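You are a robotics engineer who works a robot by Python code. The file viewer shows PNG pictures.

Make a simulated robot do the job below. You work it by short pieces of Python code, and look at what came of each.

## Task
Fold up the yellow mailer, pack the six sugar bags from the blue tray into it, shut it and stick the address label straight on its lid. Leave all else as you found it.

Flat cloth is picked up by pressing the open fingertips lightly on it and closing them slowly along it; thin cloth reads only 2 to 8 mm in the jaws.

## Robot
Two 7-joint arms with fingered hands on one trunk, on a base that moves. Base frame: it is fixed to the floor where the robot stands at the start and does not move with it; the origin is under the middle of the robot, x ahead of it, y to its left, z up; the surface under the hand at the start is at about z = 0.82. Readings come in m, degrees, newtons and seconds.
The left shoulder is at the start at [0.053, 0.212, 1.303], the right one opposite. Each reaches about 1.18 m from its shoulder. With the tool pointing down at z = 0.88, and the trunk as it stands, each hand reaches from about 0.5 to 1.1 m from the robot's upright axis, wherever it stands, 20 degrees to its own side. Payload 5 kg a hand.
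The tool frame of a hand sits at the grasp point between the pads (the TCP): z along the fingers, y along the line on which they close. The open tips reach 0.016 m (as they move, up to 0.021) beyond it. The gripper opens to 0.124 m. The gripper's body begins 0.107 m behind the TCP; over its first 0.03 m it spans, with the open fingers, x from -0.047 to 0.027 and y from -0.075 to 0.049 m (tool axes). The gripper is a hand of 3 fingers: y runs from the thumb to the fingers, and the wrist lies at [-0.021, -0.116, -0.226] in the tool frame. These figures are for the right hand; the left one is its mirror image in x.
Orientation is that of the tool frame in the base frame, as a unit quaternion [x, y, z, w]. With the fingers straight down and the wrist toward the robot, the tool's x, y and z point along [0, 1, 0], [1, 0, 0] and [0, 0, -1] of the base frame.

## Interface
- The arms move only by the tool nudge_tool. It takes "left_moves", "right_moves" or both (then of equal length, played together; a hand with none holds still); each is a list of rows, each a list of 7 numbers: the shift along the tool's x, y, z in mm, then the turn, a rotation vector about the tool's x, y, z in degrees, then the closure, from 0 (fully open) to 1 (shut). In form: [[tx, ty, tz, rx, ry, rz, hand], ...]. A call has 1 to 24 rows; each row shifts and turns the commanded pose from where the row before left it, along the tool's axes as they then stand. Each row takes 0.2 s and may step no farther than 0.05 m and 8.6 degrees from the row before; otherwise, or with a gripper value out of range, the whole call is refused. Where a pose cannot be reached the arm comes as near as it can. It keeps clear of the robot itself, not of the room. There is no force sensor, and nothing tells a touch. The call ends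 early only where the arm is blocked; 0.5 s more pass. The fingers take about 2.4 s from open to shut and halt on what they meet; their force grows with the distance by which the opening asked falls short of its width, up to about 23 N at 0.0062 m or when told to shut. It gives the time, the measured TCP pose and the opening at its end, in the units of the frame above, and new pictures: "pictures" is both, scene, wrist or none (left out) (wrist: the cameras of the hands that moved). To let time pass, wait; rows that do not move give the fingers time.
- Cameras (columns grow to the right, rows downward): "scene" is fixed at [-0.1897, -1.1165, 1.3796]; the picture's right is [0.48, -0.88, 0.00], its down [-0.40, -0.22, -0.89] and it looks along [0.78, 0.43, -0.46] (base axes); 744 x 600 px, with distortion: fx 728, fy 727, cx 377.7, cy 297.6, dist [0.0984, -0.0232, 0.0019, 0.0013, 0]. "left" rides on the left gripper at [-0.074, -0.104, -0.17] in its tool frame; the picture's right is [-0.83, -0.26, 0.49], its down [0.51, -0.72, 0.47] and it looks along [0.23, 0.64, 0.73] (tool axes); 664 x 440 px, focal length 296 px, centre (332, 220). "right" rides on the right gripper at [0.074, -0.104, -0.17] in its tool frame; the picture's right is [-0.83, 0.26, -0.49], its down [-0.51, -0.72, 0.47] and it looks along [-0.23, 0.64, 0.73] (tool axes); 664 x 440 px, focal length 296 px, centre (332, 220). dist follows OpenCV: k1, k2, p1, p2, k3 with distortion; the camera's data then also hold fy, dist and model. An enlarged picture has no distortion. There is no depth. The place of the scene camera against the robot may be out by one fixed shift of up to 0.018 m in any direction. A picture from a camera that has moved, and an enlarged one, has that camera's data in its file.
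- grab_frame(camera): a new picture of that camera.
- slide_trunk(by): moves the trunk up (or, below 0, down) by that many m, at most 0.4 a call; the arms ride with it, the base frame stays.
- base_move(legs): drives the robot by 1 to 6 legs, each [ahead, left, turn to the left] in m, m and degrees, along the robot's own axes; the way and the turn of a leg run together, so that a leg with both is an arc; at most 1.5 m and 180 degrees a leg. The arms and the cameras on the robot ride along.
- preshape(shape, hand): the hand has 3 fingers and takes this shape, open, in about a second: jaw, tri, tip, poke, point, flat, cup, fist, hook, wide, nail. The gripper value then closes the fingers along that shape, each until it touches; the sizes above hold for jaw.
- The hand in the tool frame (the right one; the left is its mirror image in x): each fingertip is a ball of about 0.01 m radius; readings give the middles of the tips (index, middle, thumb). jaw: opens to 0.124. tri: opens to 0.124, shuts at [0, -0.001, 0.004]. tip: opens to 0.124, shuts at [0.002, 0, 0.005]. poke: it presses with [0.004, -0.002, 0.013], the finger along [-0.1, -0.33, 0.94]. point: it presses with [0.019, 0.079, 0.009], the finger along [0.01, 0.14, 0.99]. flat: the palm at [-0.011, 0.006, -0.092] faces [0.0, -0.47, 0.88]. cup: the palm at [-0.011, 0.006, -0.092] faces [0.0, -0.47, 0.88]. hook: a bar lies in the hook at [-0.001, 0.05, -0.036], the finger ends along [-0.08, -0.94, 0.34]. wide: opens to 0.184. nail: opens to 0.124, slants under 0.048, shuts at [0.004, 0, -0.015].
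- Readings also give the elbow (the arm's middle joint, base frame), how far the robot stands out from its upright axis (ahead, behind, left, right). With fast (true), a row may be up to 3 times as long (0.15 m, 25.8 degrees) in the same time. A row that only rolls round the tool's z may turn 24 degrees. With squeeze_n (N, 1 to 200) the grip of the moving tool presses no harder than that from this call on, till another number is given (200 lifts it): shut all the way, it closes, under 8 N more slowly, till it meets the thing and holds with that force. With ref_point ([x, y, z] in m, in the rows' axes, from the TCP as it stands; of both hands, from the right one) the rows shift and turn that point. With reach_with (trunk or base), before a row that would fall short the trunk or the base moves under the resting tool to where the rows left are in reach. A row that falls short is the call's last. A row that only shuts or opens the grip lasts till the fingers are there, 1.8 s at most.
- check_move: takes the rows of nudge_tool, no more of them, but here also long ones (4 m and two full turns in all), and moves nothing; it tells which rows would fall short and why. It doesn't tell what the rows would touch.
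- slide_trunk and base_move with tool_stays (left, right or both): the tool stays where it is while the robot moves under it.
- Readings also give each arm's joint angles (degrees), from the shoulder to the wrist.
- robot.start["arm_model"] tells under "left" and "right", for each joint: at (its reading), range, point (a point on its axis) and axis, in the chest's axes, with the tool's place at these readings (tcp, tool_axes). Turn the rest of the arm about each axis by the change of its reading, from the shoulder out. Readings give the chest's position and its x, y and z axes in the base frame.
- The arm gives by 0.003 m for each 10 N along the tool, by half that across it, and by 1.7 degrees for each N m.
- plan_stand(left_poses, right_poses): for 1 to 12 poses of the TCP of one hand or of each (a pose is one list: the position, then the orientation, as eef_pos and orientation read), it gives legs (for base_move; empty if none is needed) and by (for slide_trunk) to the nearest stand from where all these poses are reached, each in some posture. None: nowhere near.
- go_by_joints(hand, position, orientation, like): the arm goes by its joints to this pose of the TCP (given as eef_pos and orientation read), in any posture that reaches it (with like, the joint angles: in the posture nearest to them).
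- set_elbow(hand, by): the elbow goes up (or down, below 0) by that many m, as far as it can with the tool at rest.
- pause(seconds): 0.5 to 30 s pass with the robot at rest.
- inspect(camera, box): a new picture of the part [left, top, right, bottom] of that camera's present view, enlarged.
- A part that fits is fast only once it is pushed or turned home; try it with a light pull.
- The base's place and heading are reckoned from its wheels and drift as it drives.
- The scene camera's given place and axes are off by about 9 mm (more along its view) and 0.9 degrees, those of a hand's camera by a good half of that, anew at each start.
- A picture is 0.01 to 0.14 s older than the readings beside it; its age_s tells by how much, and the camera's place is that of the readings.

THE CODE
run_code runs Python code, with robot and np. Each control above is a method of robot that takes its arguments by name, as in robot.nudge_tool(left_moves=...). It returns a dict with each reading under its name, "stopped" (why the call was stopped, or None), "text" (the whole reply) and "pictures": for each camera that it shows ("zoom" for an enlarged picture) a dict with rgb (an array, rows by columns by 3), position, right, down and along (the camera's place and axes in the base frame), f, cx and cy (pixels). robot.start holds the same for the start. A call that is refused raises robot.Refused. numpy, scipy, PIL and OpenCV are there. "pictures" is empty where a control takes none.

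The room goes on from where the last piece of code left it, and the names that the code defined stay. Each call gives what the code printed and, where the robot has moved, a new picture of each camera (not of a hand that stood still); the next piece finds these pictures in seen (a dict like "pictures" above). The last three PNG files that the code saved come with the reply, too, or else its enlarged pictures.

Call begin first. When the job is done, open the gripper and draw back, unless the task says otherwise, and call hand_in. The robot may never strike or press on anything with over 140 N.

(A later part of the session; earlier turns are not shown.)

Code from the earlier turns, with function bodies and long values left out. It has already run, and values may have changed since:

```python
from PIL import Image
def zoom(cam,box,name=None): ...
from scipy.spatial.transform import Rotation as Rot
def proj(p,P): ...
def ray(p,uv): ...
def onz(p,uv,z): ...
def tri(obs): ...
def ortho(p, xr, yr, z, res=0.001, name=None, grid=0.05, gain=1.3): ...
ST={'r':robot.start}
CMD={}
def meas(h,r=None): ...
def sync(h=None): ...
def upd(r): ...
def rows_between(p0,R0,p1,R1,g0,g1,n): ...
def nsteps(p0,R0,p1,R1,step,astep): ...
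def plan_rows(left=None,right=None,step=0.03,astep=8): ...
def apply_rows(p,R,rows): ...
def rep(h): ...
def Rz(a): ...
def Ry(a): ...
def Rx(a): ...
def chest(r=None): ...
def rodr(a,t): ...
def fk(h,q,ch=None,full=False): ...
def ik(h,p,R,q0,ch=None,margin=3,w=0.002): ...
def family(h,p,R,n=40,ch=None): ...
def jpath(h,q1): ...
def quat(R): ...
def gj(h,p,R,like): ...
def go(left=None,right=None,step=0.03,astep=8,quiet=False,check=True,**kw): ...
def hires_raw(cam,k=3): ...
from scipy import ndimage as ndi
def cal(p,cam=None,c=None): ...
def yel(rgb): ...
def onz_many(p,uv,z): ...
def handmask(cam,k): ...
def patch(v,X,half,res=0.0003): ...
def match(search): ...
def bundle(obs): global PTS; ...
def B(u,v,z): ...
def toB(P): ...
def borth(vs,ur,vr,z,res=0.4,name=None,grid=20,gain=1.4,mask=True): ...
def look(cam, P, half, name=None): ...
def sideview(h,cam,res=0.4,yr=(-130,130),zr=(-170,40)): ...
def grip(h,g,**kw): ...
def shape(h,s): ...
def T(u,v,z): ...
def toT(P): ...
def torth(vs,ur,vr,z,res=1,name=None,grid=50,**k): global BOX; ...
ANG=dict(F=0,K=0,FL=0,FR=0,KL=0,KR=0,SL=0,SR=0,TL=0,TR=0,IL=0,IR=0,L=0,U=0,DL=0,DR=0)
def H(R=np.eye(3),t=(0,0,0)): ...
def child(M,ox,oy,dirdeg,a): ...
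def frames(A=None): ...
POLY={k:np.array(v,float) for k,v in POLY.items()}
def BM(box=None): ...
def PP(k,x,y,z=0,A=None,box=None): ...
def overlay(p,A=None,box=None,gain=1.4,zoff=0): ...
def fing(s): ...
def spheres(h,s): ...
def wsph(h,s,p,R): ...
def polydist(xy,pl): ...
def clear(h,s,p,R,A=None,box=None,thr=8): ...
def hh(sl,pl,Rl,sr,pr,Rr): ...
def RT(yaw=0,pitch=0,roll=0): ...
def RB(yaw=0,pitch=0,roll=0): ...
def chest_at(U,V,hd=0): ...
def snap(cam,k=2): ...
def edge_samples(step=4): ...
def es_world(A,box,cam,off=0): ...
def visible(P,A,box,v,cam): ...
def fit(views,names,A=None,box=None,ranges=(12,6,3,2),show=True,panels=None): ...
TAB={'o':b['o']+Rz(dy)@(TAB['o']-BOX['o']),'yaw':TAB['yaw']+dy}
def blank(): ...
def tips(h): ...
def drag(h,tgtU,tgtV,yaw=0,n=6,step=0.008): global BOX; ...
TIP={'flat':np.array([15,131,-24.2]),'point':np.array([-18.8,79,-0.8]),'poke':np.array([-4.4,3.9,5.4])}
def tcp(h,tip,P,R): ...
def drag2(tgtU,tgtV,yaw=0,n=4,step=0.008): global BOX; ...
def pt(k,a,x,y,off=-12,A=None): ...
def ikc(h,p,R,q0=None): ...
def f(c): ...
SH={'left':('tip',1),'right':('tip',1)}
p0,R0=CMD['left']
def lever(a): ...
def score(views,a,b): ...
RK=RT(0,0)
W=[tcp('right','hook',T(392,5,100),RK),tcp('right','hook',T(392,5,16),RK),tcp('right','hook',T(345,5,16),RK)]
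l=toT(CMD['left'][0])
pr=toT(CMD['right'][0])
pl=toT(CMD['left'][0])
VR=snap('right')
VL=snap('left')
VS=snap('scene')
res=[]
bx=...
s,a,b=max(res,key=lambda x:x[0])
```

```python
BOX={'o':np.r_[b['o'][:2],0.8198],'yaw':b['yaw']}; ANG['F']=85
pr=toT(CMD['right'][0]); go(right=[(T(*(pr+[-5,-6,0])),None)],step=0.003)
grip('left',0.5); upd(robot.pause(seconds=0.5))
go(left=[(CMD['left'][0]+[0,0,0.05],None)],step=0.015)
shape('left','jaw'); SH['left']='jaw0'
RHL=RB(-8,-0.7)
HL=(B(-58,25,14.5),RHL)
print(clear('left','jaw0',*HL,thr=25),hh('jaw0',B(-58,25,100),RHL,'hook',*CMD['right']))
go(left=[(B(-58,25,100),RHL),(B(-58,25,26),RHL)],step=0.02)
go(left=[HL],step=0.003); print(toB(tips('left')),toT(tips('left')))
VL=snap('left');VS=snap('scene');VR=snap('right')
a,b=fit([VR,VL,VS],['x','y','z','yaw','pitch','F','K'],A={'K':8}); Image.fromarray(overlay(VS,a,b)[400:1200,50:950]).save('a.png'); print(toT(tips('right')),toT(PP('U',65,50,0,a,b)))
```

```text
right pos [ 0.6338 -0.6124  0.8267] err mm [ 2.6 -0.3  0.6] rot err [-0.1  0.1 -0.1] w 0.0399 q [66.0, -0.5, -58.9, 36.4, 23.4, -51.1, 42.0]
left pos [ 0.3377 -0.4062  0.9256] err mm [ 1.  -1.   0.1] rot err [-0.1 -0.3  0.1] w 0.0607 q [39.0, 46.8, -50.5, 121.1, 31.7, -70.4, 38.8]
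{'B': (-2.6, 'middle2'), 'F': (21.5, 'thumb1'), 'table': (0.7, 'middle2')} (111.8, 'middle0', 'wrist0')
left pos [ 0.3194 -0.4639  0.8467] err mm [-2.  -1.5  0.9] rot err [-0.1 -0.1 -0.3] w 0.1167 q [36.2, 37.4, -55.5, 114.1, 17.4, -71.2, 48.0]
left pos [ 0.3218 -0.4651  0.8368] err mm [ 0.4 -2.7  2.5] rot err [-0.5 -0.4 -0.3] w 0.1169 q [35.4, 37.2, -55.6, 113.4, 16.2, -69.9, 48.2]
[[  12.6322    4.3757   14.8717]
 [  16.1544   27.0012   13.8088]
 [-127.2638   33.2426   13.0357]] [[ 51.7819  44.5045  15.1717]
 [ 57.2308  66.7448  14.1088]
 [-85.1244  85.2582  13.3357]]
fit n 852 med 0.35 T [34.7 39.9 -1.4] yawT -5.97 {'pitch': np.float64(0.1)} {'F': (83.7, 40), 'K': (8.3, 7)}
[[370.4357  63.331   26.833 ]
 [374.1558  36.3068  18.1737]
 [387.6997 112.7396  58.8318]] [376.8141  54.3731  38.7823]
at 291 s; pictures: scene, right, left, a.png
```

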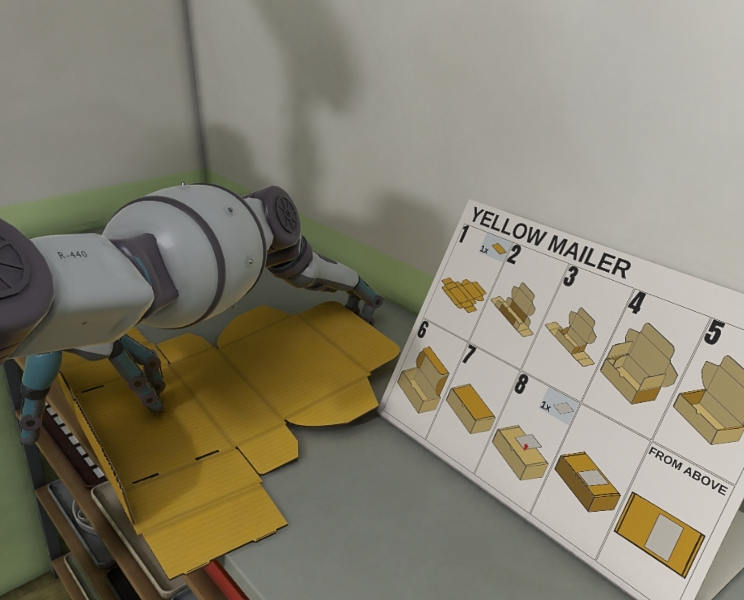

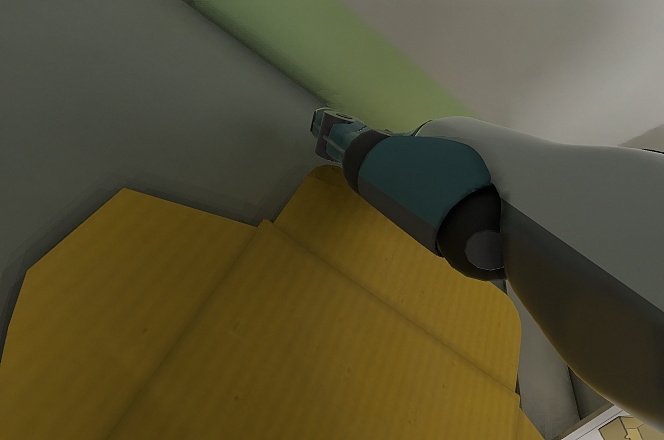

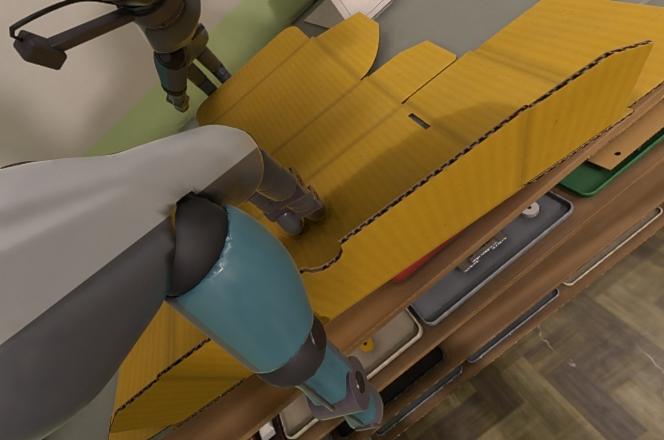

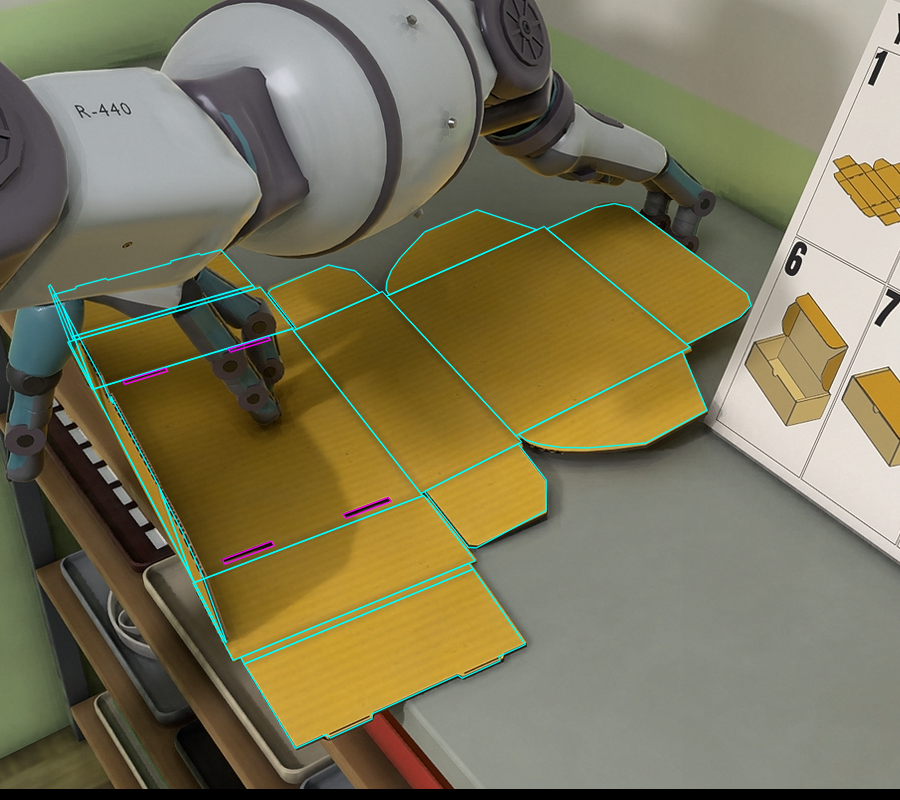

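```python
BOX={'o':np.r_[b['o'][:2],0.8198],'yaw':b['yaw']}; ANG['F']=84
go(left=[(CMD['left'][0]-[0,0,0.0025],None)],step=0.003)
TIP['hookI']=np.array([-11,41.6,-19.8])
vi=toB(tips('right'))[0]; print(vi)
RK=RB(3,0)
def arcK(phi,rho,v=45): return B(70+rho*np.cos(np.radians(phi)),v,1.5+rho*np.sin(np.radians(phi)))
go(right=[tcp('right','hookI',arcK(p_,r_,v_),RK) for p_,r_,v_ in[(6.5,259,55),(10,257,53),(16,255,50),(24,253,46),(32,252,42),(40,251,38),(50,250,35)]],step=0.005)
upd(robot.pause(seconds=1.5)); rep('left')
VL=snap('left');VS=snap('scene');VR=snap('right')
res=[]
for K,Lh in[(45,10),(38,20)]:
    a,b=fit([VR,VL,VS],['x','y','z','yaw','pitch','F','K','L','U'],A={'K':K,'L':Lh,'U':4},ranges=(16,10,6,3,2)); res.append((score([VR,VL,VS],a,b),a,b))
s,a,b=max(res,key=lambda x:x[0]); Image.fromarray(overlay(VS,a,b)[300:1200,50:950]).save('a.png')
```

```text
left pos [ 0.3207 -0.464   0.8362] err mm [-0.7 -1.6  4.4] rot err [-0.5 -0.8 -0.4] w 0.1162 q [35.3, 37.2, -55.6, 113.3, 15.7, -69.3, 48.3]
[329.5388  57.7874  27.633 ]
right pos [ 0.5347 -0.5816  0.9945] err mm [ 0.  -0.1  1.5] rot err [ 0.   0.2 -0.3] w 0.0401 q [64.1, 13.6, -57.2, 79.3, 23.0, -81.7, 53.2]
left pos [ 0.3212 -0.4643  0.8359] err mm [-0.2 -1.9  4.1] rot err [-0.7 -0.9 -0.4] w 0.1166 q [35.1, 37.2, -55.7, 113.1, 15.7, -69.1, 48.3]
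fit n 841 med 0.45 T [35.2 39.4 -1.1] yawT -6.36 {'pitch': np.float64(-0.3)} {'F': (84.1, 36), 'K': (43.5, 10), 'L': (11.8, 12), 'U': (2.0, 113)}
fit n 844 med 0.44 T [35.2 39.4 -1.1] yawT -6.36 {'pitch': np.float64(-0.3)} {'F': (84.1, 36), 'K': (43.5, 10), 'L': (11.8, 12), 'U': (2.0, 113)}
at 312 s; pictures: scene, right, a.png
```

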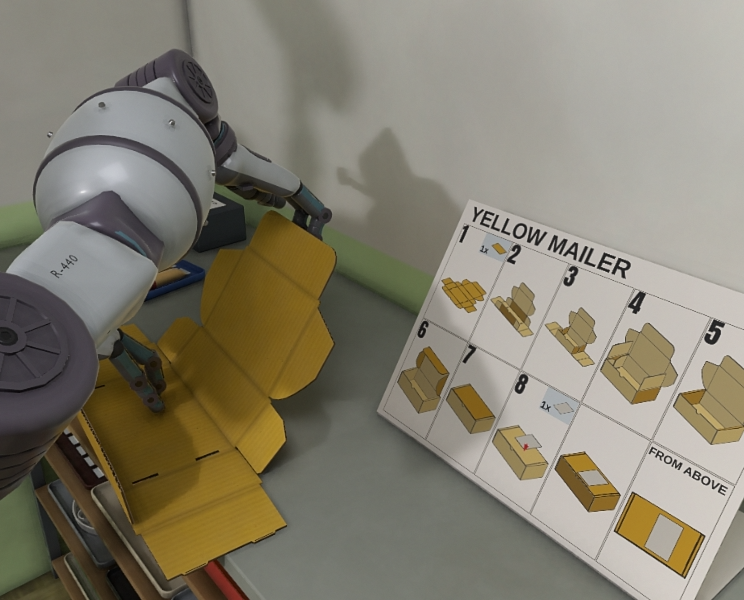

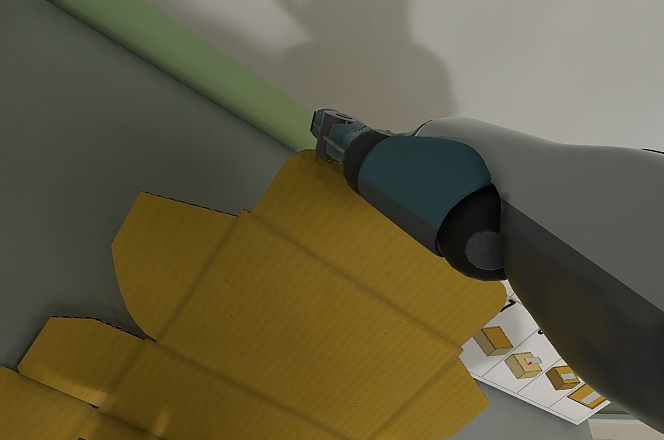

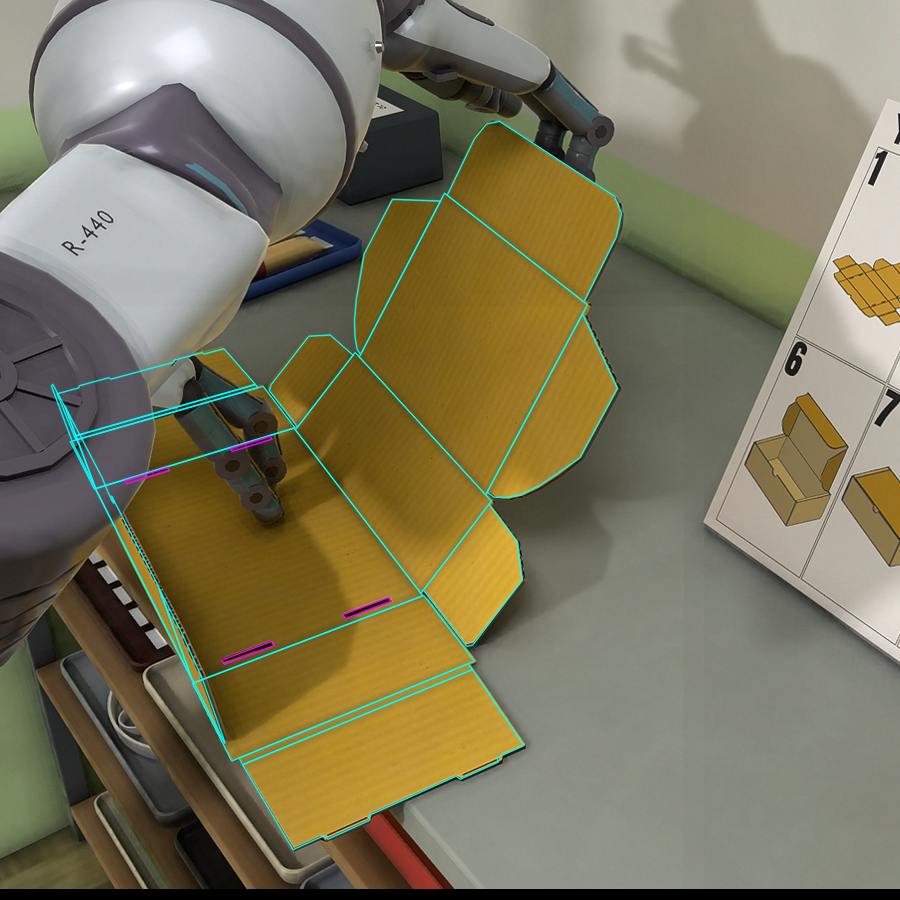

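```python
go(right=[tcp('right','hookI',arcK(p_,r_,v_),RK) for p_,r_,v_ in[(60,249,30),(70,248,25),(80,247,20),(90,246,15),(100,245,10)]],step=0.006)
upd(robot.pause(seconds=1.5)); rep('left')
VL=snap('left');VS=snap('scene');VR=snap('right')
a,b=fit([VR,VL,VS],['x','y','z','yaw','pitch','F','K','L','U'],A={'K':93,'L':13,'U':3},ranges=(16,10,6,3,2))
Image.fromarray(overlay(VS,a,b)[200:1200,50:950]).save('a.png')
for K in(100,105,110,115):
    Tt=tcp('right','hookI',arcK(K+7,245,5),RK)
    print(K,clear('left','jaw0',*meas('left'),A={**a,'K':K},box=b,thr=20),hh('jaw0',*CMD['left'],'hook',*Tt),ikc('right',*Tt))
```

```text
right pos [ 0.3435 -0.5044  1.0434] err mm [-0.3  2.9  0.6] rot err [-0.1 -0.1 -0.3] w 0.0397 q [56.8, 21.9, -58.3, 114.9, 21.6, -103.5, 65.4]
left pos [ 0.3211 -0.4643  0.8366] err mm [-0.3 -1.9  4.8] rot err [-0.7 -1.  -0.4] w 0.1166 q [35.1, 37.2, -55.7, 113.2, 15.6, -69.2, 48.3]
fit n 997 med 0.26 T [34.7 39.2  0.3] yawT -6.38 {'pitch': np.float64(-0.6)} {'F': (84.4, 56), 'K': (95.5, 2), 'L': (9.1, 3), 'U': (0.7, 92)}
100 {'B': (1.1, 'middle2'), 'F': (19.2, 'thumb1'), 'table': (4.6, 'middle2')} (73.9, 'wrist0', 'thumb0') ('ok', [55, 23, -59, 119, 21, -105, 67], [-241, -369, 267])
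105 {'B': (1.1, 'middle2'), 'F': (19.2, 'thumb1'), 'K': (16.0, 'middle0'), 'L': (13.9, 'middle0'), 'table': (4.6, 'middle2')} (54.8, 'wrist0', 'thumb0') ('ok', [54, 23, -60, 121, 20, -106, 68], [-248, -371, 260])
110 {'B': (1.1, 'middle2'), 'F': (19.2, 'thumb1'), 'K': (10.1, 'middle0'), 'L': (6.8, 'middle0'), 'table': (4.6, 'middle2')} (35.9, 'wrist0', 'thumb1') ('ok', [52, 23, -61, 123, 18, -107, 70], [-256, -372, 252])
115 {'B': (1.1, 'middle2'), 'F': (19.2, 'thumb1'), 'K': (4.6, 'middle1'), 'L': (-0.4, 'middle0'), 'table': (4.6, 'middle2')} (16.8, 'wrist0', 'thumb1') ('ok', [51, 24, -62, 125, 17, -108, 71], [-264, -373, 244])
at 331 s; pictures: scene, right, a.png
```

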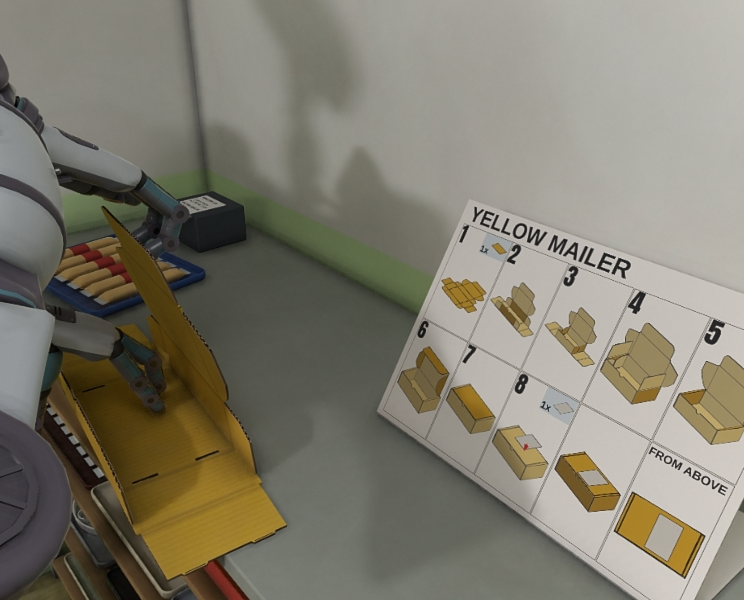

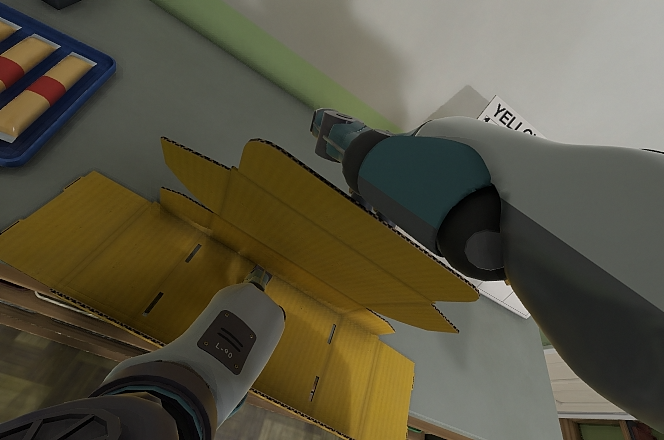

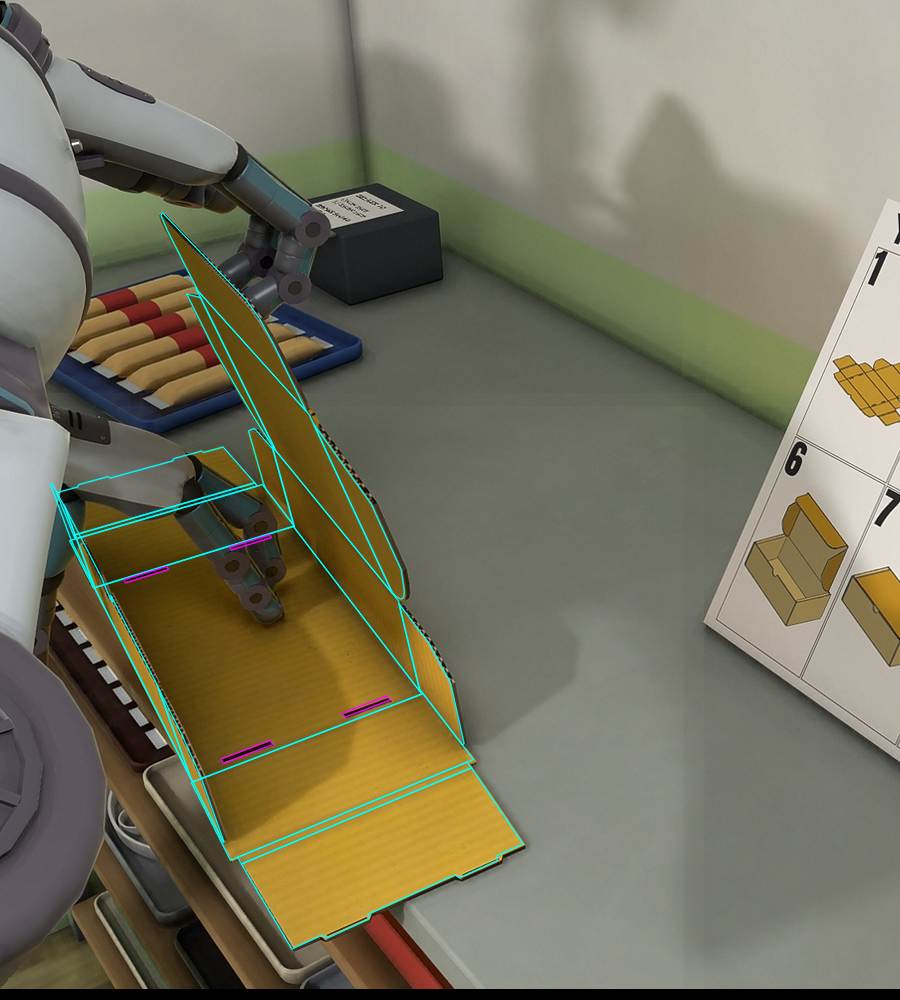

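```python
go(right=[tcp('right','hookI',arcK(p_,245,5),RK) for p_ in(105,110,115.5)],step=0.005)
upd(robot.pause(seconds=3)); rep('left')
VL=snap('left');VS=snap('scene');VR=snap('right')
a,b=fit([VR,VL,VS],['x','y','z','yaw','pitch','F','K','L','U'],A={'K':110,'L':10,'U':1},ranges=(16,10,6,3,2))
Image.fromarray(overlay(VS,a,b)[200:1200,50:950]).save('a.png')
go(right=[tcp('right','hookI',arcK(p_,247,5),RK) for p_ in(105,95,85,75,66)],step=0.008)
upd(robot.pause(seconds=1.5))
VL=snap('left');VS=snap('scene');VR=snap('right')
a,b=fit([VR,VL,VS],['x','y','z','yaw','F','K','L','U'],A={'K':84,'L':2,'U':0},ranges=(16,10,6,3,2))
Image.fromarray(overlay(VS,a,b)[200:1200,50:950]).save('b.png')
```

```text
right pos [ 0.2866 -0.481   1.0242] err mm [0.6 0.9 1.6] rot err [-0.2  0.  -0.3] w 0.0397 q [53.1, 23.2, -60.8, 122.4, 18.8, -107.1, 69.4]
left pos [ 0.3211 -0.4643  0.8362] err mm [-0.3 -1.9  4.4] rot err [-0.7 -1.  -0.4] w 0.1166 q [35.1, 37.2, -55.7, 113.2, 15.6, -69.2, 48.3]
fit n 914 med 0.48 T [34.4 38.4 -0. ] yawT -6.37 {'pitch': np.float64(-1.3)} {'F': (84.5, 52), 'K': (111.9, 6), 'L': (7.0, 11), 'U': (0.8, 103)}
right pos [ 0.4696 -0.5777  1.0282] err mm [2.2 1.7 1.1] rot err [-0.  -0.  -0.2] w 0.0403 q [62.2, 19.4, -56.4, 93.7, 24.4, -89.5, 56.3]
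fit n 724 med 0.39 T [35.5 40.3 -1.4] yawT -6.24 {} {'F': (83.8, 38), 'K': (87.2, 4), 'L': (1.8, 5), 'U': (2.2, 94)}
at 363 s; pictures: scene, right, a.png, b.png
```

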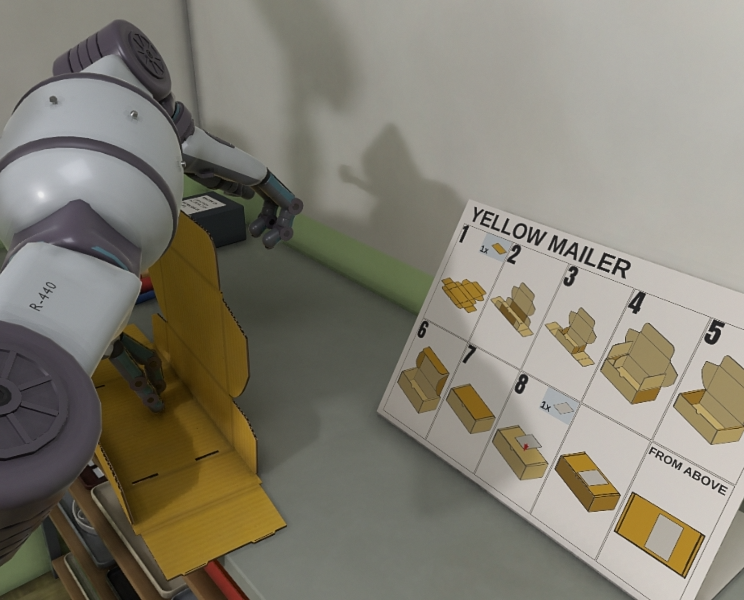

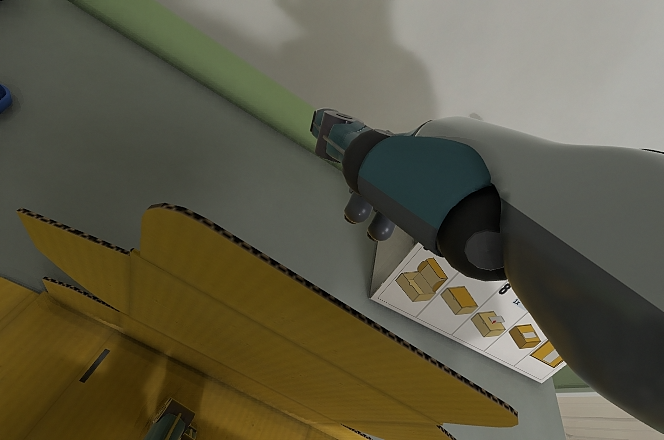

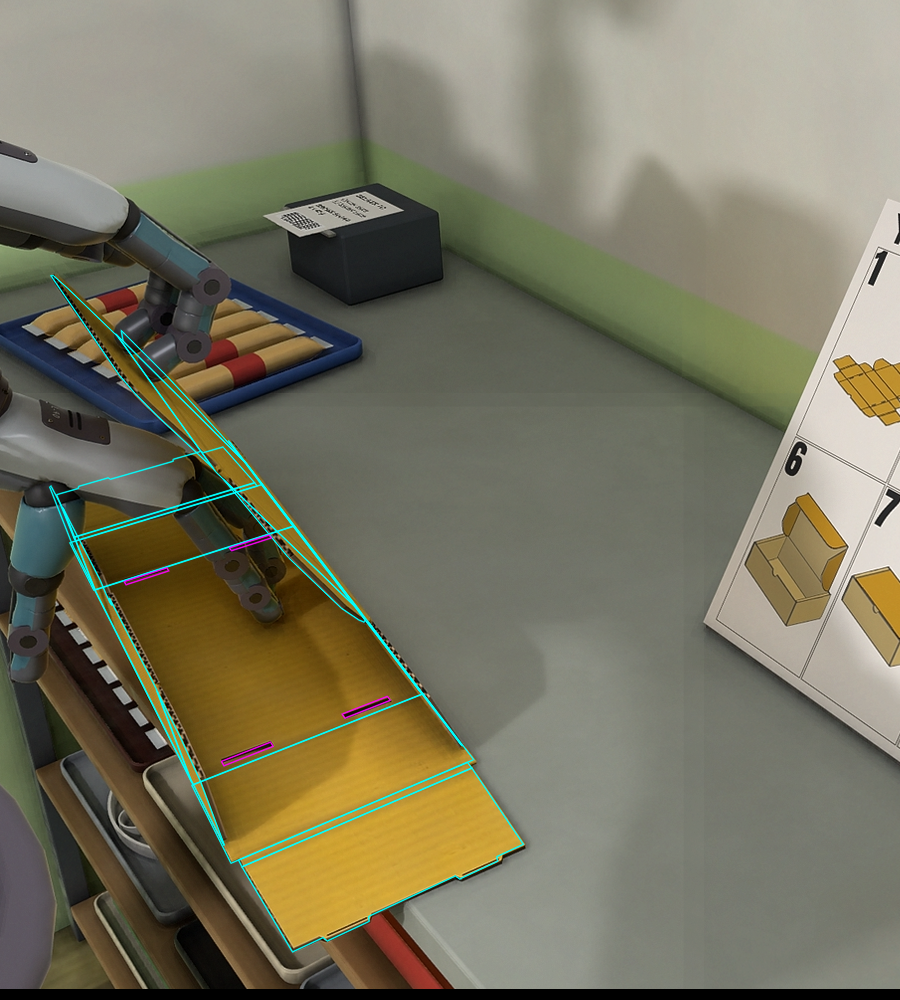

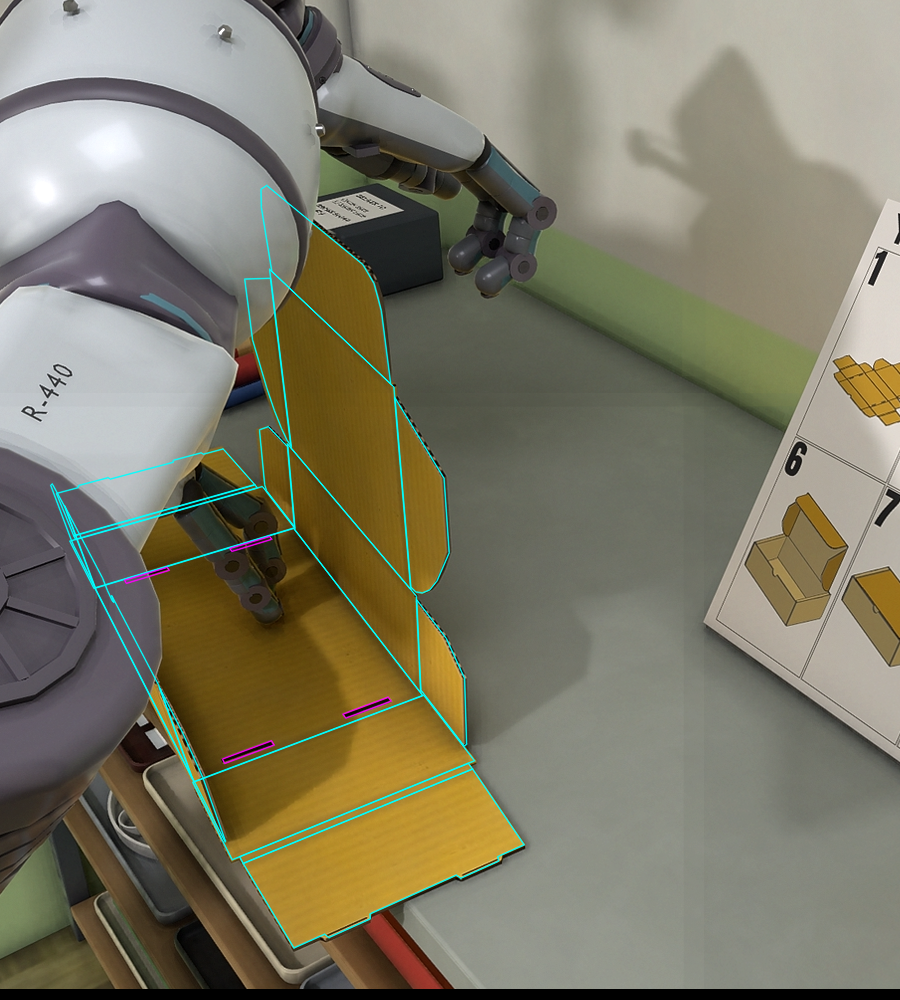

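```python
go(right=[tcp('right','hookI',arcK(p_,245,5),RK) for p_ in(75,85,95,105,112,117.5)],step=0.007)
upd(robot.pause(seconds=3))
go(right=[tcp('right','hookI',arcK(p_,247,5),RK) for p_ in(105,95,85,76)],step=0.008)
go(right=[tcp('right','hookI',B(135,-10,330),RK)],step=0.02)
RRs=RB(25,0)
go(right=[tcp('right','hookI',B(-20,-130,330),RB(20)),tcp('right','flat',B(-110,-130,170),RRs)])
shape('right','flat');SH['right']='flat'; print(ST['r']['right_fingertips'])
for a_ in(70,90,105,119):
    Tt=tcp('right','flat',pt('F',a_,57,85),RRs); print(a_,clear('right','flat',*Tt,A={'F':a_,'K':88}),hh('jaw0',*CMD['left'],'flat',*Tt),ikc('right',*Tt),clear('left','jaw0',*meas('left'),A={'F':a_,'K':88},thr=15))
VL=snap('left');VS=snap('scene');VR=snap('right')
a,b=fit([VR,VL,VS],['x','y','z','yaw','F','K','L','U'],A={'K':88,'L':2,'U':0}); Image.fromarray(overlay(VR,a,b)).save('a.png')
```

```text
right pos [ 0.2799 -0.4772  1.0197] err mm [0.6 1.1 0.9] rot err [ 0.1 -0.1 -0.2] w 0.0403 q [52.7, 23.6, -61.5, 123.2, 18.4, -107.2, 70.2]
right pos [ 0.4316 -0.5606  1.0416] err mm [ 0.  -0.5  0.4] rot err [-0.   0.3 -0.2] w 0.0401 q [60.9, 20.8, -56.3, 100.7, 24.3, -94.3, 58.6]
right pos [ 0.429  -0.5752  1.1318] err mm [-0.1  0.6  1.8] rot err [-0.1  0.1 -0.2] w 0.0401 q [66.4, 21.0, -52.4, 102.6, 29.4, -100.6, 56.5]
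right hand would fall short: row 14, 15, 16 (row 14: joint 4 at its end (1 is at the shoulder); short by 0.019 m and 0.0 degrees; the last pose is in reach with the trunk moved by -0.5 m; with reach_with the robot looks for a place from which the rows are in reach)
right fingertips at the last pose, as now bent (base frame): [[0.111, -0.542, 0.986], [0.114, -0.569, 0.978], [0.131, -0.493, 1.018]]
Traceback (most recent call last):
  File "code52", line 7, in <module>
    go(right=[tcp('right','hookI',B(-20,-130,330),RB(20)),tcp('right','flat',B(-110,-130,170),RRs)])
    ~~^^^^^^^^^^^^^^^^^^^^^^^^^^^^^^^^^^^^^^^^^^^^^^^^^^^^^^^^^^^^^^^^^^^^^^^^^^^^^^^^^^^^^^^^^^^^^^
  File "code16", line 11, in go
    print(c['text']); raise RuntimeError('unreachable')
                      ^^^^^^^^^^^^^^^^^^^^^^^^^^^^^^^^^
RuntimeError: unreachable
at 386 s; pictures: scene, right
```

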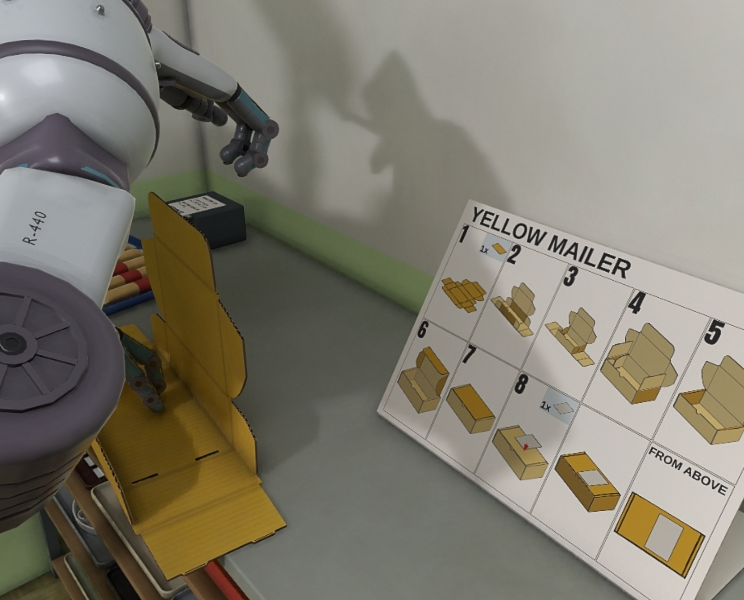

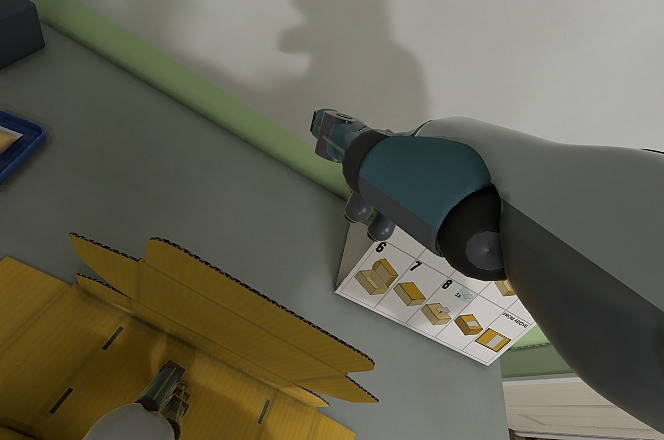

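```python
def chk(h,W,s=None,A=None,box=None,thr=8,start=None):
    s=s or SH[h]; o='left' if h=='right' else 'right'
    p,R=start or CMD[h]; q=np.array(ST['r'][h+'_joint angles'])
    for i,w in enumerate(W):
        p1=w[0]; R1=w[1] if len(w)>1 and w[1] is not None else R
        n=nsteps(p,R,p1,R1,0.012,6); rv=Rot.from_matrix(R.T@R1).as_rotvec(); worst={}; hmin=(999,); bad=0
        for t in np.linspace(0,1,n+1)[1:]:
            pp=p+(p1-p)*t; RR=R@Rot.from_rotvec(rv*t).as_matrix()
            for k,v in clear(h,s,pp,RR,A=A,box=box,thr=thr).items():
                if k not in worst or v[0]<worst[k][0]: worst[k]=v
            x=hh(s,pp,RR,SH[o],*CMD[o]) if h=='left' else hh(SH[o],*CMD[o],s,pp,RR)
            if x[0]<hmin[0]: hmin=x
        q,e=ik(h,p1,R1,q,w=0.004)
        print(i,worst,'hh',hmin if hmin[0]<40 else round(hmin[0]),'ik','ok' if e<0.1 else 'XX%.1f'%e,np.round(q).astype(int).tolist(),np.round(toT(fk(h,q,None,True)[2][3])).astype(int).tolist())
        p,R=p1,R1
VL=snap('left');VS=snap('scene');VR=snap('right')
a,b=fit([VR,VL,VS],['x','y','z','yaw','F','K','L','U'],A={'K':88,'L':2,'U':0}); ANG.update({k:a[k] for k in 'FKLU'}); BOX={'o':np.r_[b['o'][:2],0.8198],'yaw':b['yaw']}
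RRs=RB(55,0)
W=[tcp('right','hookI',B(60,-170,330),RB(35)),tcp('right','flat',B(-20,-190,200),RRs)]
chk('right',W)
W2=[tcp('right','flat',B(-115,-130,130),RRs)]+[tcp('right','flat',pt('F',a_,57,85),RRs) for a_ in(65,90,105,119)]
chk('right',W2,'flat',start=W[-1]); blank()
```

```text
fit n 888 med 0.4 T [35.1 39.4 -0.1] yawT -6.29 {} {'F': (83.3, 38), 'K': (88.8, 3), 'L': (1.6, 4), 'U': (1.6, 144)}
0 {} hh 214 ik ok [55, 46, -39, 117, 56, -83, 22] [-311, -540, 346]
1 {} hh 149 ik ok [34, 69, -40, 128, 68, -55, 1] [-477, -650, 398]
0 {} hh 70 ik ok [43, 70, -68, 136, 44, -48, 22] [-462, -649, 407]
1 {} hh 71 ik ok [39, 60, -70, 128, 34, -47, 24] [-437, -609, 336]
2 {'F': (-6.2, 'middle2')} hh 78 ik ok [41, 60, -70, 127, 38, -47, 22] [-425, -607, 340]
3 {'F': (-11.4, 'middle2'), 'FR': (2.5, 'middle1')} hh 76 ik ok [43, 59, -70, 125, 40, -47, 20] [-418, -604, 341]
4 {'F': (-3.4, 'index2'), 'FR': (2.3, 'middle1')} hh 77 ik ok [44, 58, -70, 123, 42, -47, 19] [-412, -601, 340]
at 393 s; pictures: z.png
```

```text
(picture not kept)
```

```python
go(right=W); shape('right','flat');SH['right']='flat'; print(ST['r']['right_fingertips'])
go(right=W2[:2],step=0.02)
go(right=[tcp('right','flat',pt('F',a_,57,85),RRs) for a_ in(80,90,100,113)],step=0.003); upd(robot.pause(seconds=1.5))
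VL=snap('left');VS=snap('scene');VR=snap('right')
a,b=fit([VR,VL,VS],['x','y','z','yaw','F','K'],A={'F':111}); Image.fromarray(overlay(VL,a,b)).save('a.png')
```

```text
right pos [ 0.1253 -0.715   0.9973] err mm [ 0.3 -1.4  1.7] rot err [-0.2 -0.4 -0.2] w 0.0401 q [32.8, 69.1, -39.0, 128.1, 67.3, -55.4, 0.5]
[[0.0165, 0.118, -0.0293], [-0.0156, 0.1289, -0.0214], [0.0521, 0.0682, -0.0571]]
right pos [ 0.1006 -0.5817  0.8442] err mm [ 0.  -0.9  0.5] rot err [-0.3  0.  -0.2] w 0.0002 q [21.2, 54.5, -48.4, 128.3, 37.7, -54.3, 11.4]
right pos [ 0.1405 -0.605   0.8545] err mm [-0.7 -2.2  0.2] rot err [-0.2 -0.3  0.1] w 0.0002 q [25.9, 53.1, -48.1, 124.0, 43.2, -54.6, 7.5]
fit n 756 med 0.43 T [36.7 37.6  0.2] yawT -5.04 {} {'F': (109.5, 115), 'K': (86.9, 4)}
at 415 s; pictures: scene, right, a.png
```

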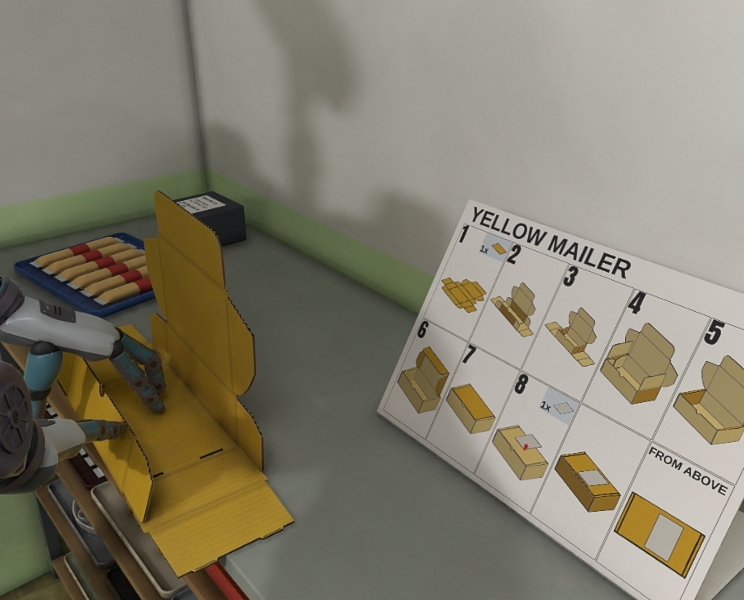

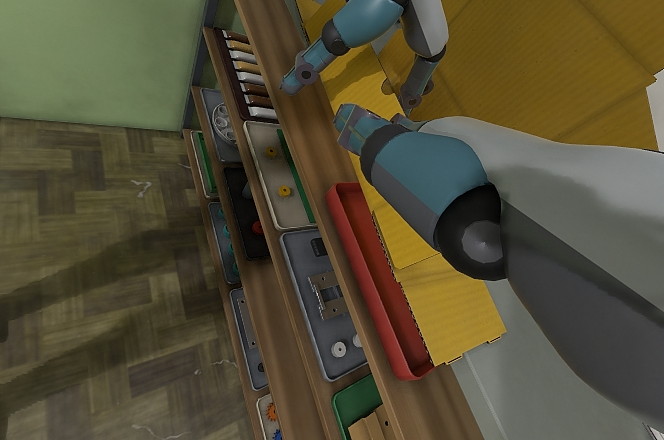

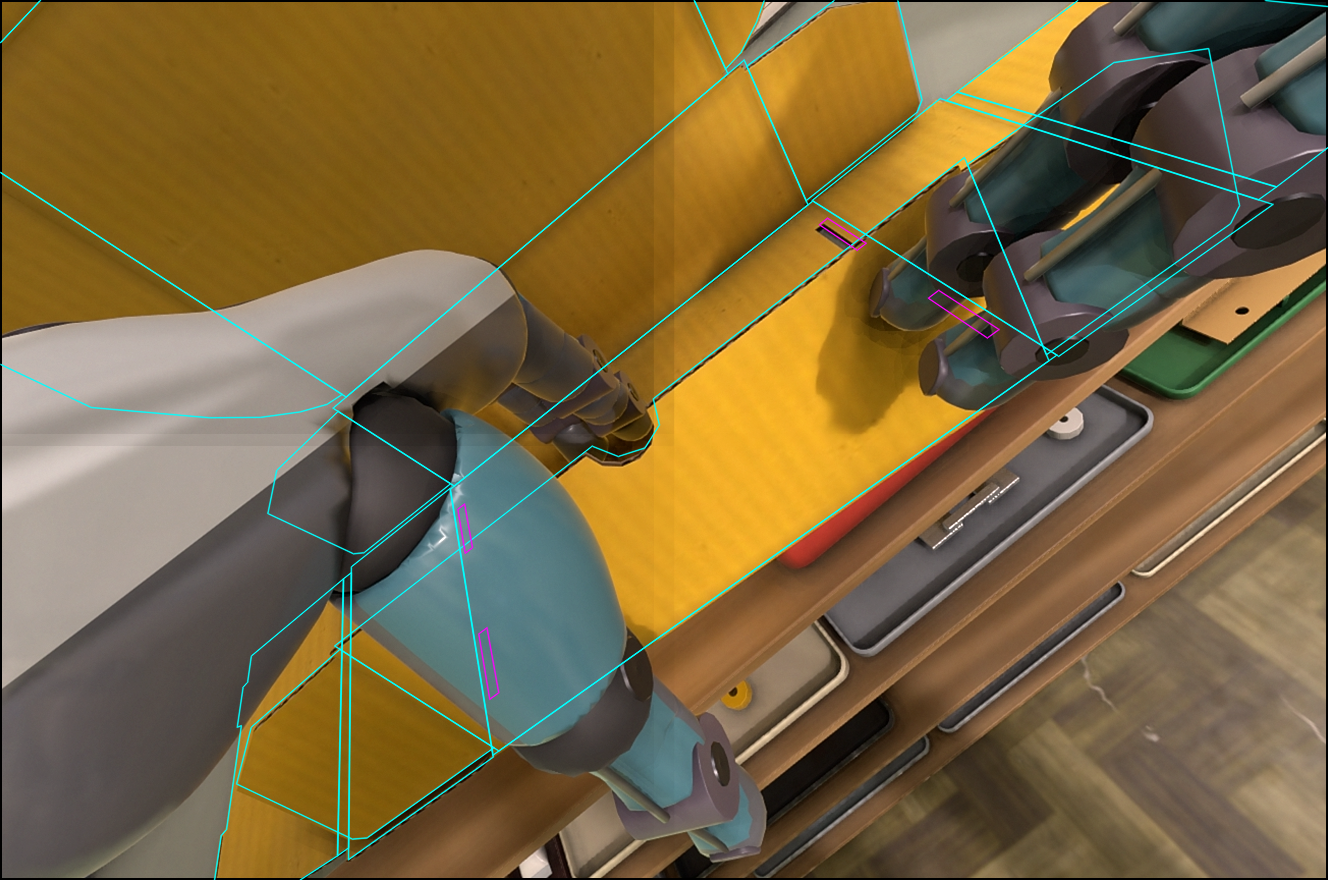

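```python
go(right=[tcp('right','flat',pt('F',118,57,85),RRs)],step=0.002); upd(robot.pause(seconds=2.5))
go(right=[tcp('right','flat',pt('F',a_,57,85),RRs) for a_ in(100,85,68)],step=0.006); upd(robot.pause(seconds=1))
def measure(names,A=None,cams=('left','right','scene'),keep=True,ranges=(12,6,3,2),pic=None,box=None):
    global BOX,VV
    VV={c:snap(c) for c in cams}
    a,b=fit(list(VV.values()),['x','y','yaw']+list(names),A=A,ranges=ranges,box=box)
    if keep: ANG.update(a); BOX=b
    show(a,b,pic or cams)
    return a,b
def crop(v,im,b=None,pad=30):
    Fm=frames();M=BM(b); P=np.concatenate([(M@Fm[k]@np.c_[pl,np.zeros(len(pl)),np.ones(len(pl))].T).T[:,:3] for k,pl in POLY.items()])
    uv=proj(cal(v),P); uv=uv[uv[:,0]>-9000]
    x0,y0=np.maximum(uv.min(0)-pad,0).astype(int); x1,y1=np.minimum(uv.max(0)+pad,[im.shape[1],im.shape[0]]).astype(int)
    return im[y0:y1,x0:x1]
def show(a=None,b=None,cams=None):
    for n,c in zip('abc',cams or VV): Image.fromarray(crop(VV[c],overlay(VV[c],a,b),b)).save(n+'.png')
a,b=measure(['F','K','L'],A={'F':87},pic=['scene'])
for yaw in(60,75,90):
    R=RB(yaw,-5); print('yaw',yaw)
    for e in(-15,0,30,60,90,117):
        Tt=tcp('right','flat',pt('FR',e,50,-28),R); print(e,np.round(toB(pt('FR',e,50,-28))),clear('right','flat',*Tt,A={'FR':max(e,0)}),hh('jaw0',*CMD['left'],'flat',*Tt),ikc('right',*Tt))
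```

```text
right pos [ 0.1438 -0.6064  0.8532] err mm [-1.7 -1.2  0.1] rot err [-0.2 -0.3  0.1] w 0.0002 q [26.2, 52.9, -48.1, 123.4, 43.6, -54.6, 7.0]
right pos [ 0.102  -0.5852  0.8461] err mm [-0.8 -3.3  0.6] rot err [-0.2 -0.1 -0.2] w 0.0002 q [22.0, 54.9, -49.1, 128.2, 37.9, -53.8, 11.7]
fit n 759 med 0.27 T [38.5 37.2  0.3] yawT -4.11 {} {'F': (86.1, 111), 'K': (86.8, 4), 'L': (1.2, 6)}
yaw 60
-15 [ -96. -158.   28.] {} (168.7, 'thumb2', 'index2') ('ok', [22, 65, -51, 119, 59, -33, -12], [-509, -633, 345])
0 [ -84. -162.   29.] {'FR': (0.5, 'middle2')} (170.6, 'cam0', 'thumb3') ('ok', [22, 65, -50, 118, 62, -34, -15], [-505, -631, 342])
30 [ -57. -162.   30.] {'FR': (0.5, 'middle2')} (162.6, 'index1', 'middle2') ('ok', [24, 62, -48, 115, 65, -36, -18], [-495, -622, 328])
60 [ -35. -148.   32.] {'FR': (0.5, 'middle2')} (143.2, 'index1', 'middle2') ('ok', [26, 59, -48, 113, 65, -39, -19], [-480, -607, 310])
90 [ -22. -125.   33.] {'F': (7.2, 'index2'), 'FR': (-4.0, 'index2')} (117.8, 'index1', 'middle2') ('ok', [28, 56, -48, 111, 63, -41, -17], [-464, -592, 294])
117 [ -22. -100.   33.] {'F': (-2.4, 'index1'), 'FR': (-9.8, 'index1')} (94.2, 'index1', 'middle2') ('ok', [29, 54, -50, 112, 60, -43, -14], [-454, -580, 282])
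yaw 75
-15 [ -96. -158.   28.] {} (174.2, 'index0', 'middle2') ('ok', [19, 59, -39, 111, 82, -47, -47], [-505, -609, 304])
0 [ -84. -162.   29.] {'FR': (0.5, 'middle2')} (172.9, 'index0', 'middle2') ('ok', [20, 58, -38, 109, 83, -49, -48], [-502, -605, 298])
30 [ -57. -162.   30.] {'FR': (0.5, 'middle2')} (162.6, 'index1', 'middle2') ('ok', [22, 55, -37, 106, 83, -52, -49], [-487, -592, 284])
60 [ -35. -148.   32.] {'FR': (0.5, 'middle2')} (143.2, 'index1', 'middle2') ('ok', [25, 52, -38, 103, 82, -54, -49], [-468, -576, 271])
90 [ -22. -125.   33.] {'FR': (0.5, 'middle2')} (117.8, 'index1', 'middle2') ('ok', [28, 50, -40, 102, 80, -54, -47], [-450, -563, 263])
117 [ -22. -100.   33.] {'F': (4.7, 'index2'), 'FR': (-10.6, 'index2')} (94.2, 'index1', 'middle2') ('ok', [29, 49, -42, 103, 78, -54, -44], [-439, -554, 258])
yaw 90
-15 [ -96. -158.   28.] {} (174.2, 'index0', 'middle2') ('ok', [23, 51, -34, 102, 89, -65, -66], [-475, -572, 263])
0 [ -84. -162.   29.] {'FR': (-0.3, 'middle1')} (172.9, 'index0', 'middle2') ('ok', [24, 50, -33, 100, 89, -66, -67], [-469, -567, 260])
30 [ -57. -162.   30.] {'FR': (0.5, 'middle2')} (162.6, 'index1', 'middle2') ('ok', [27, 48, -33, 96, 89, -68, -68], [-449, -554, 252])
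60 [ -35. -148.   32.] {'FR': (0.5, 'middle2')} (143.2, 'index1', 'middle2') ('ok', [30, 46, -34, 93, 88, -69, -68], [-428, -538, 245])
90 [ -22. -125.   33.] {'FR': (0.5, 'middle2')} (117.8, 'index1', 'middle2') ('ok', [32, 43, -36, 92, 86, -70, -66], [-411, -523, 240])
117 [ -22. -100.   33.] {'F': (7.9, 'index2'), 'FR': (-2.1, 'index2')} (94.2, 'index1', 'middle2') ('ok', [33, 42, -38, 92, 85, -69, -64], [-403, -515, 236])
at 431 s; pictures: scene, right, a.png
```

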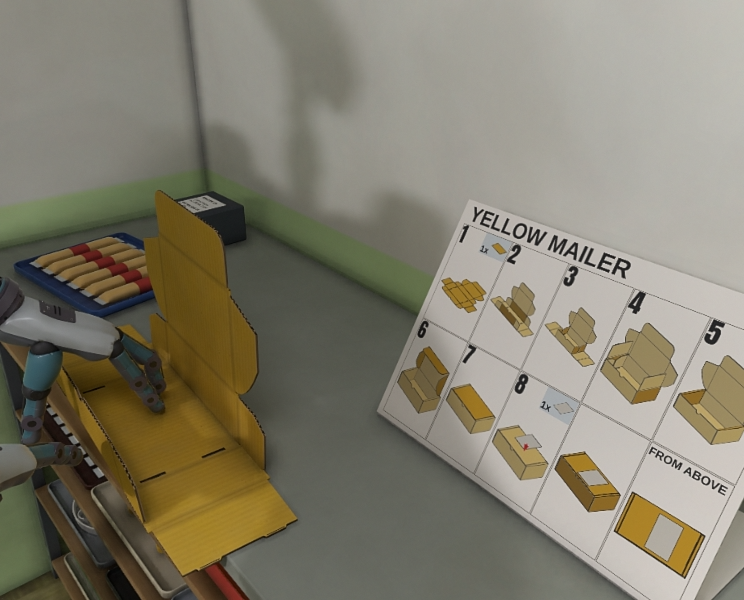

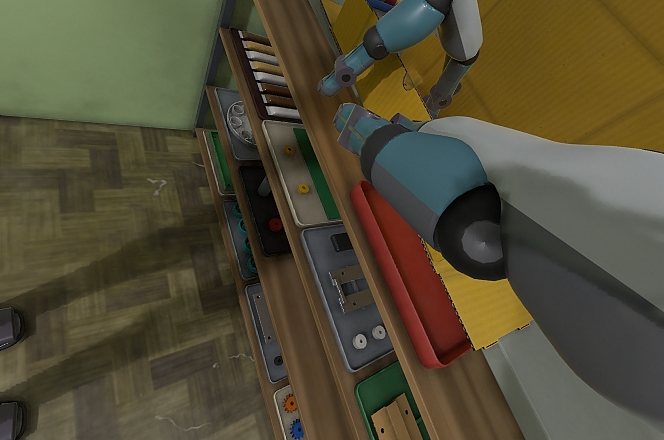

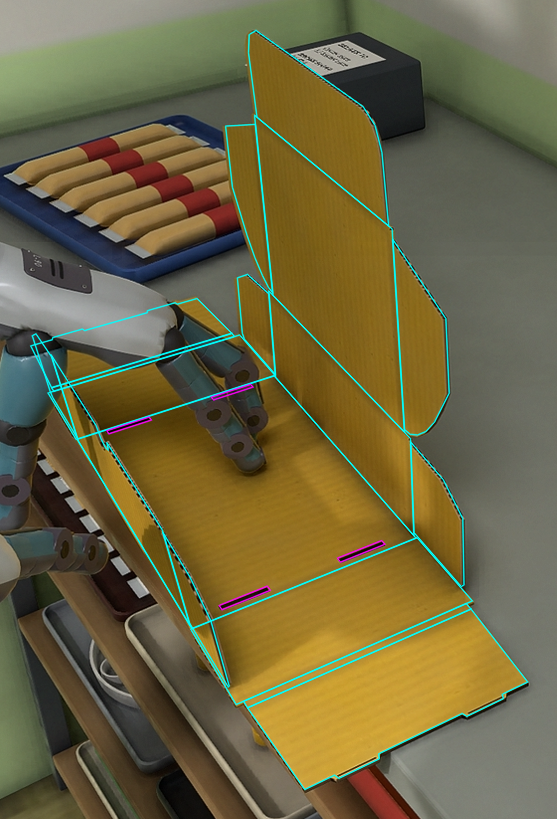

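```python
def earpath(k,es,yaws,h,tip='flat',r_=52,pitch=-5):
    y=28*np.sign(POLY[k][:,1].sum())
    return [tcp(h,tip,pt(k,e,r_,y),RB(yw,pitch)) for e,yw in zip(es,yaws)]
W0=[tcp('right','flat',B(-125,-150,35),RB(65,-5))]+earpath('FR',[-15],[70],'right')
chk('right',W0)
go(right=W0,step=0.015)
go(right=earpath('FR',[0,15,30,45,60,75,90,105,117],[70,73,76,80,84,88,92,96,100],'right'),step=0.003,astep=1.5); upd(robot.pause(seconds=2))
a,b=measure(['F','K','FR'],A={'FR':117},pic=['left'],ranges=(16,10,6,3,2))
```

```text
0 {} hh 95 ik ok [22, 66, -51, 121, 65, -34, -20] [-513, -638, 353]
1 {} hh 161 ik ok [25, 64, -51, 114, 78, -37, -36] [-494, -629, 343]
right pos [ 0.0983 -0.6947  0.8131] err mm [-0.4 -2.3  1.1] rot err [-0.  -0.1  0. ] w 0.0002 q [28.8, 65.6, -54.9, 113.7, 79.2, -35.5, -35.9]
right pos [ 0.2452 -0.7163  0.8173] err mm [-1.5 -2.4  0.1] rot err [ 0.1  0.  -0.1] w 0.0002 q [47.3, 44.7, -56.0, 84.3, 98.5, -67.0, -76.0]
fit n 651 med 0.33 T [38.1 37.9  0.3] yawT -3.98 {} {'F': (81.6, 125), 'K': (86.5, 3), 'FR': (116.8, 37)}
at 457 s; pictures: scene, right, a.png
```

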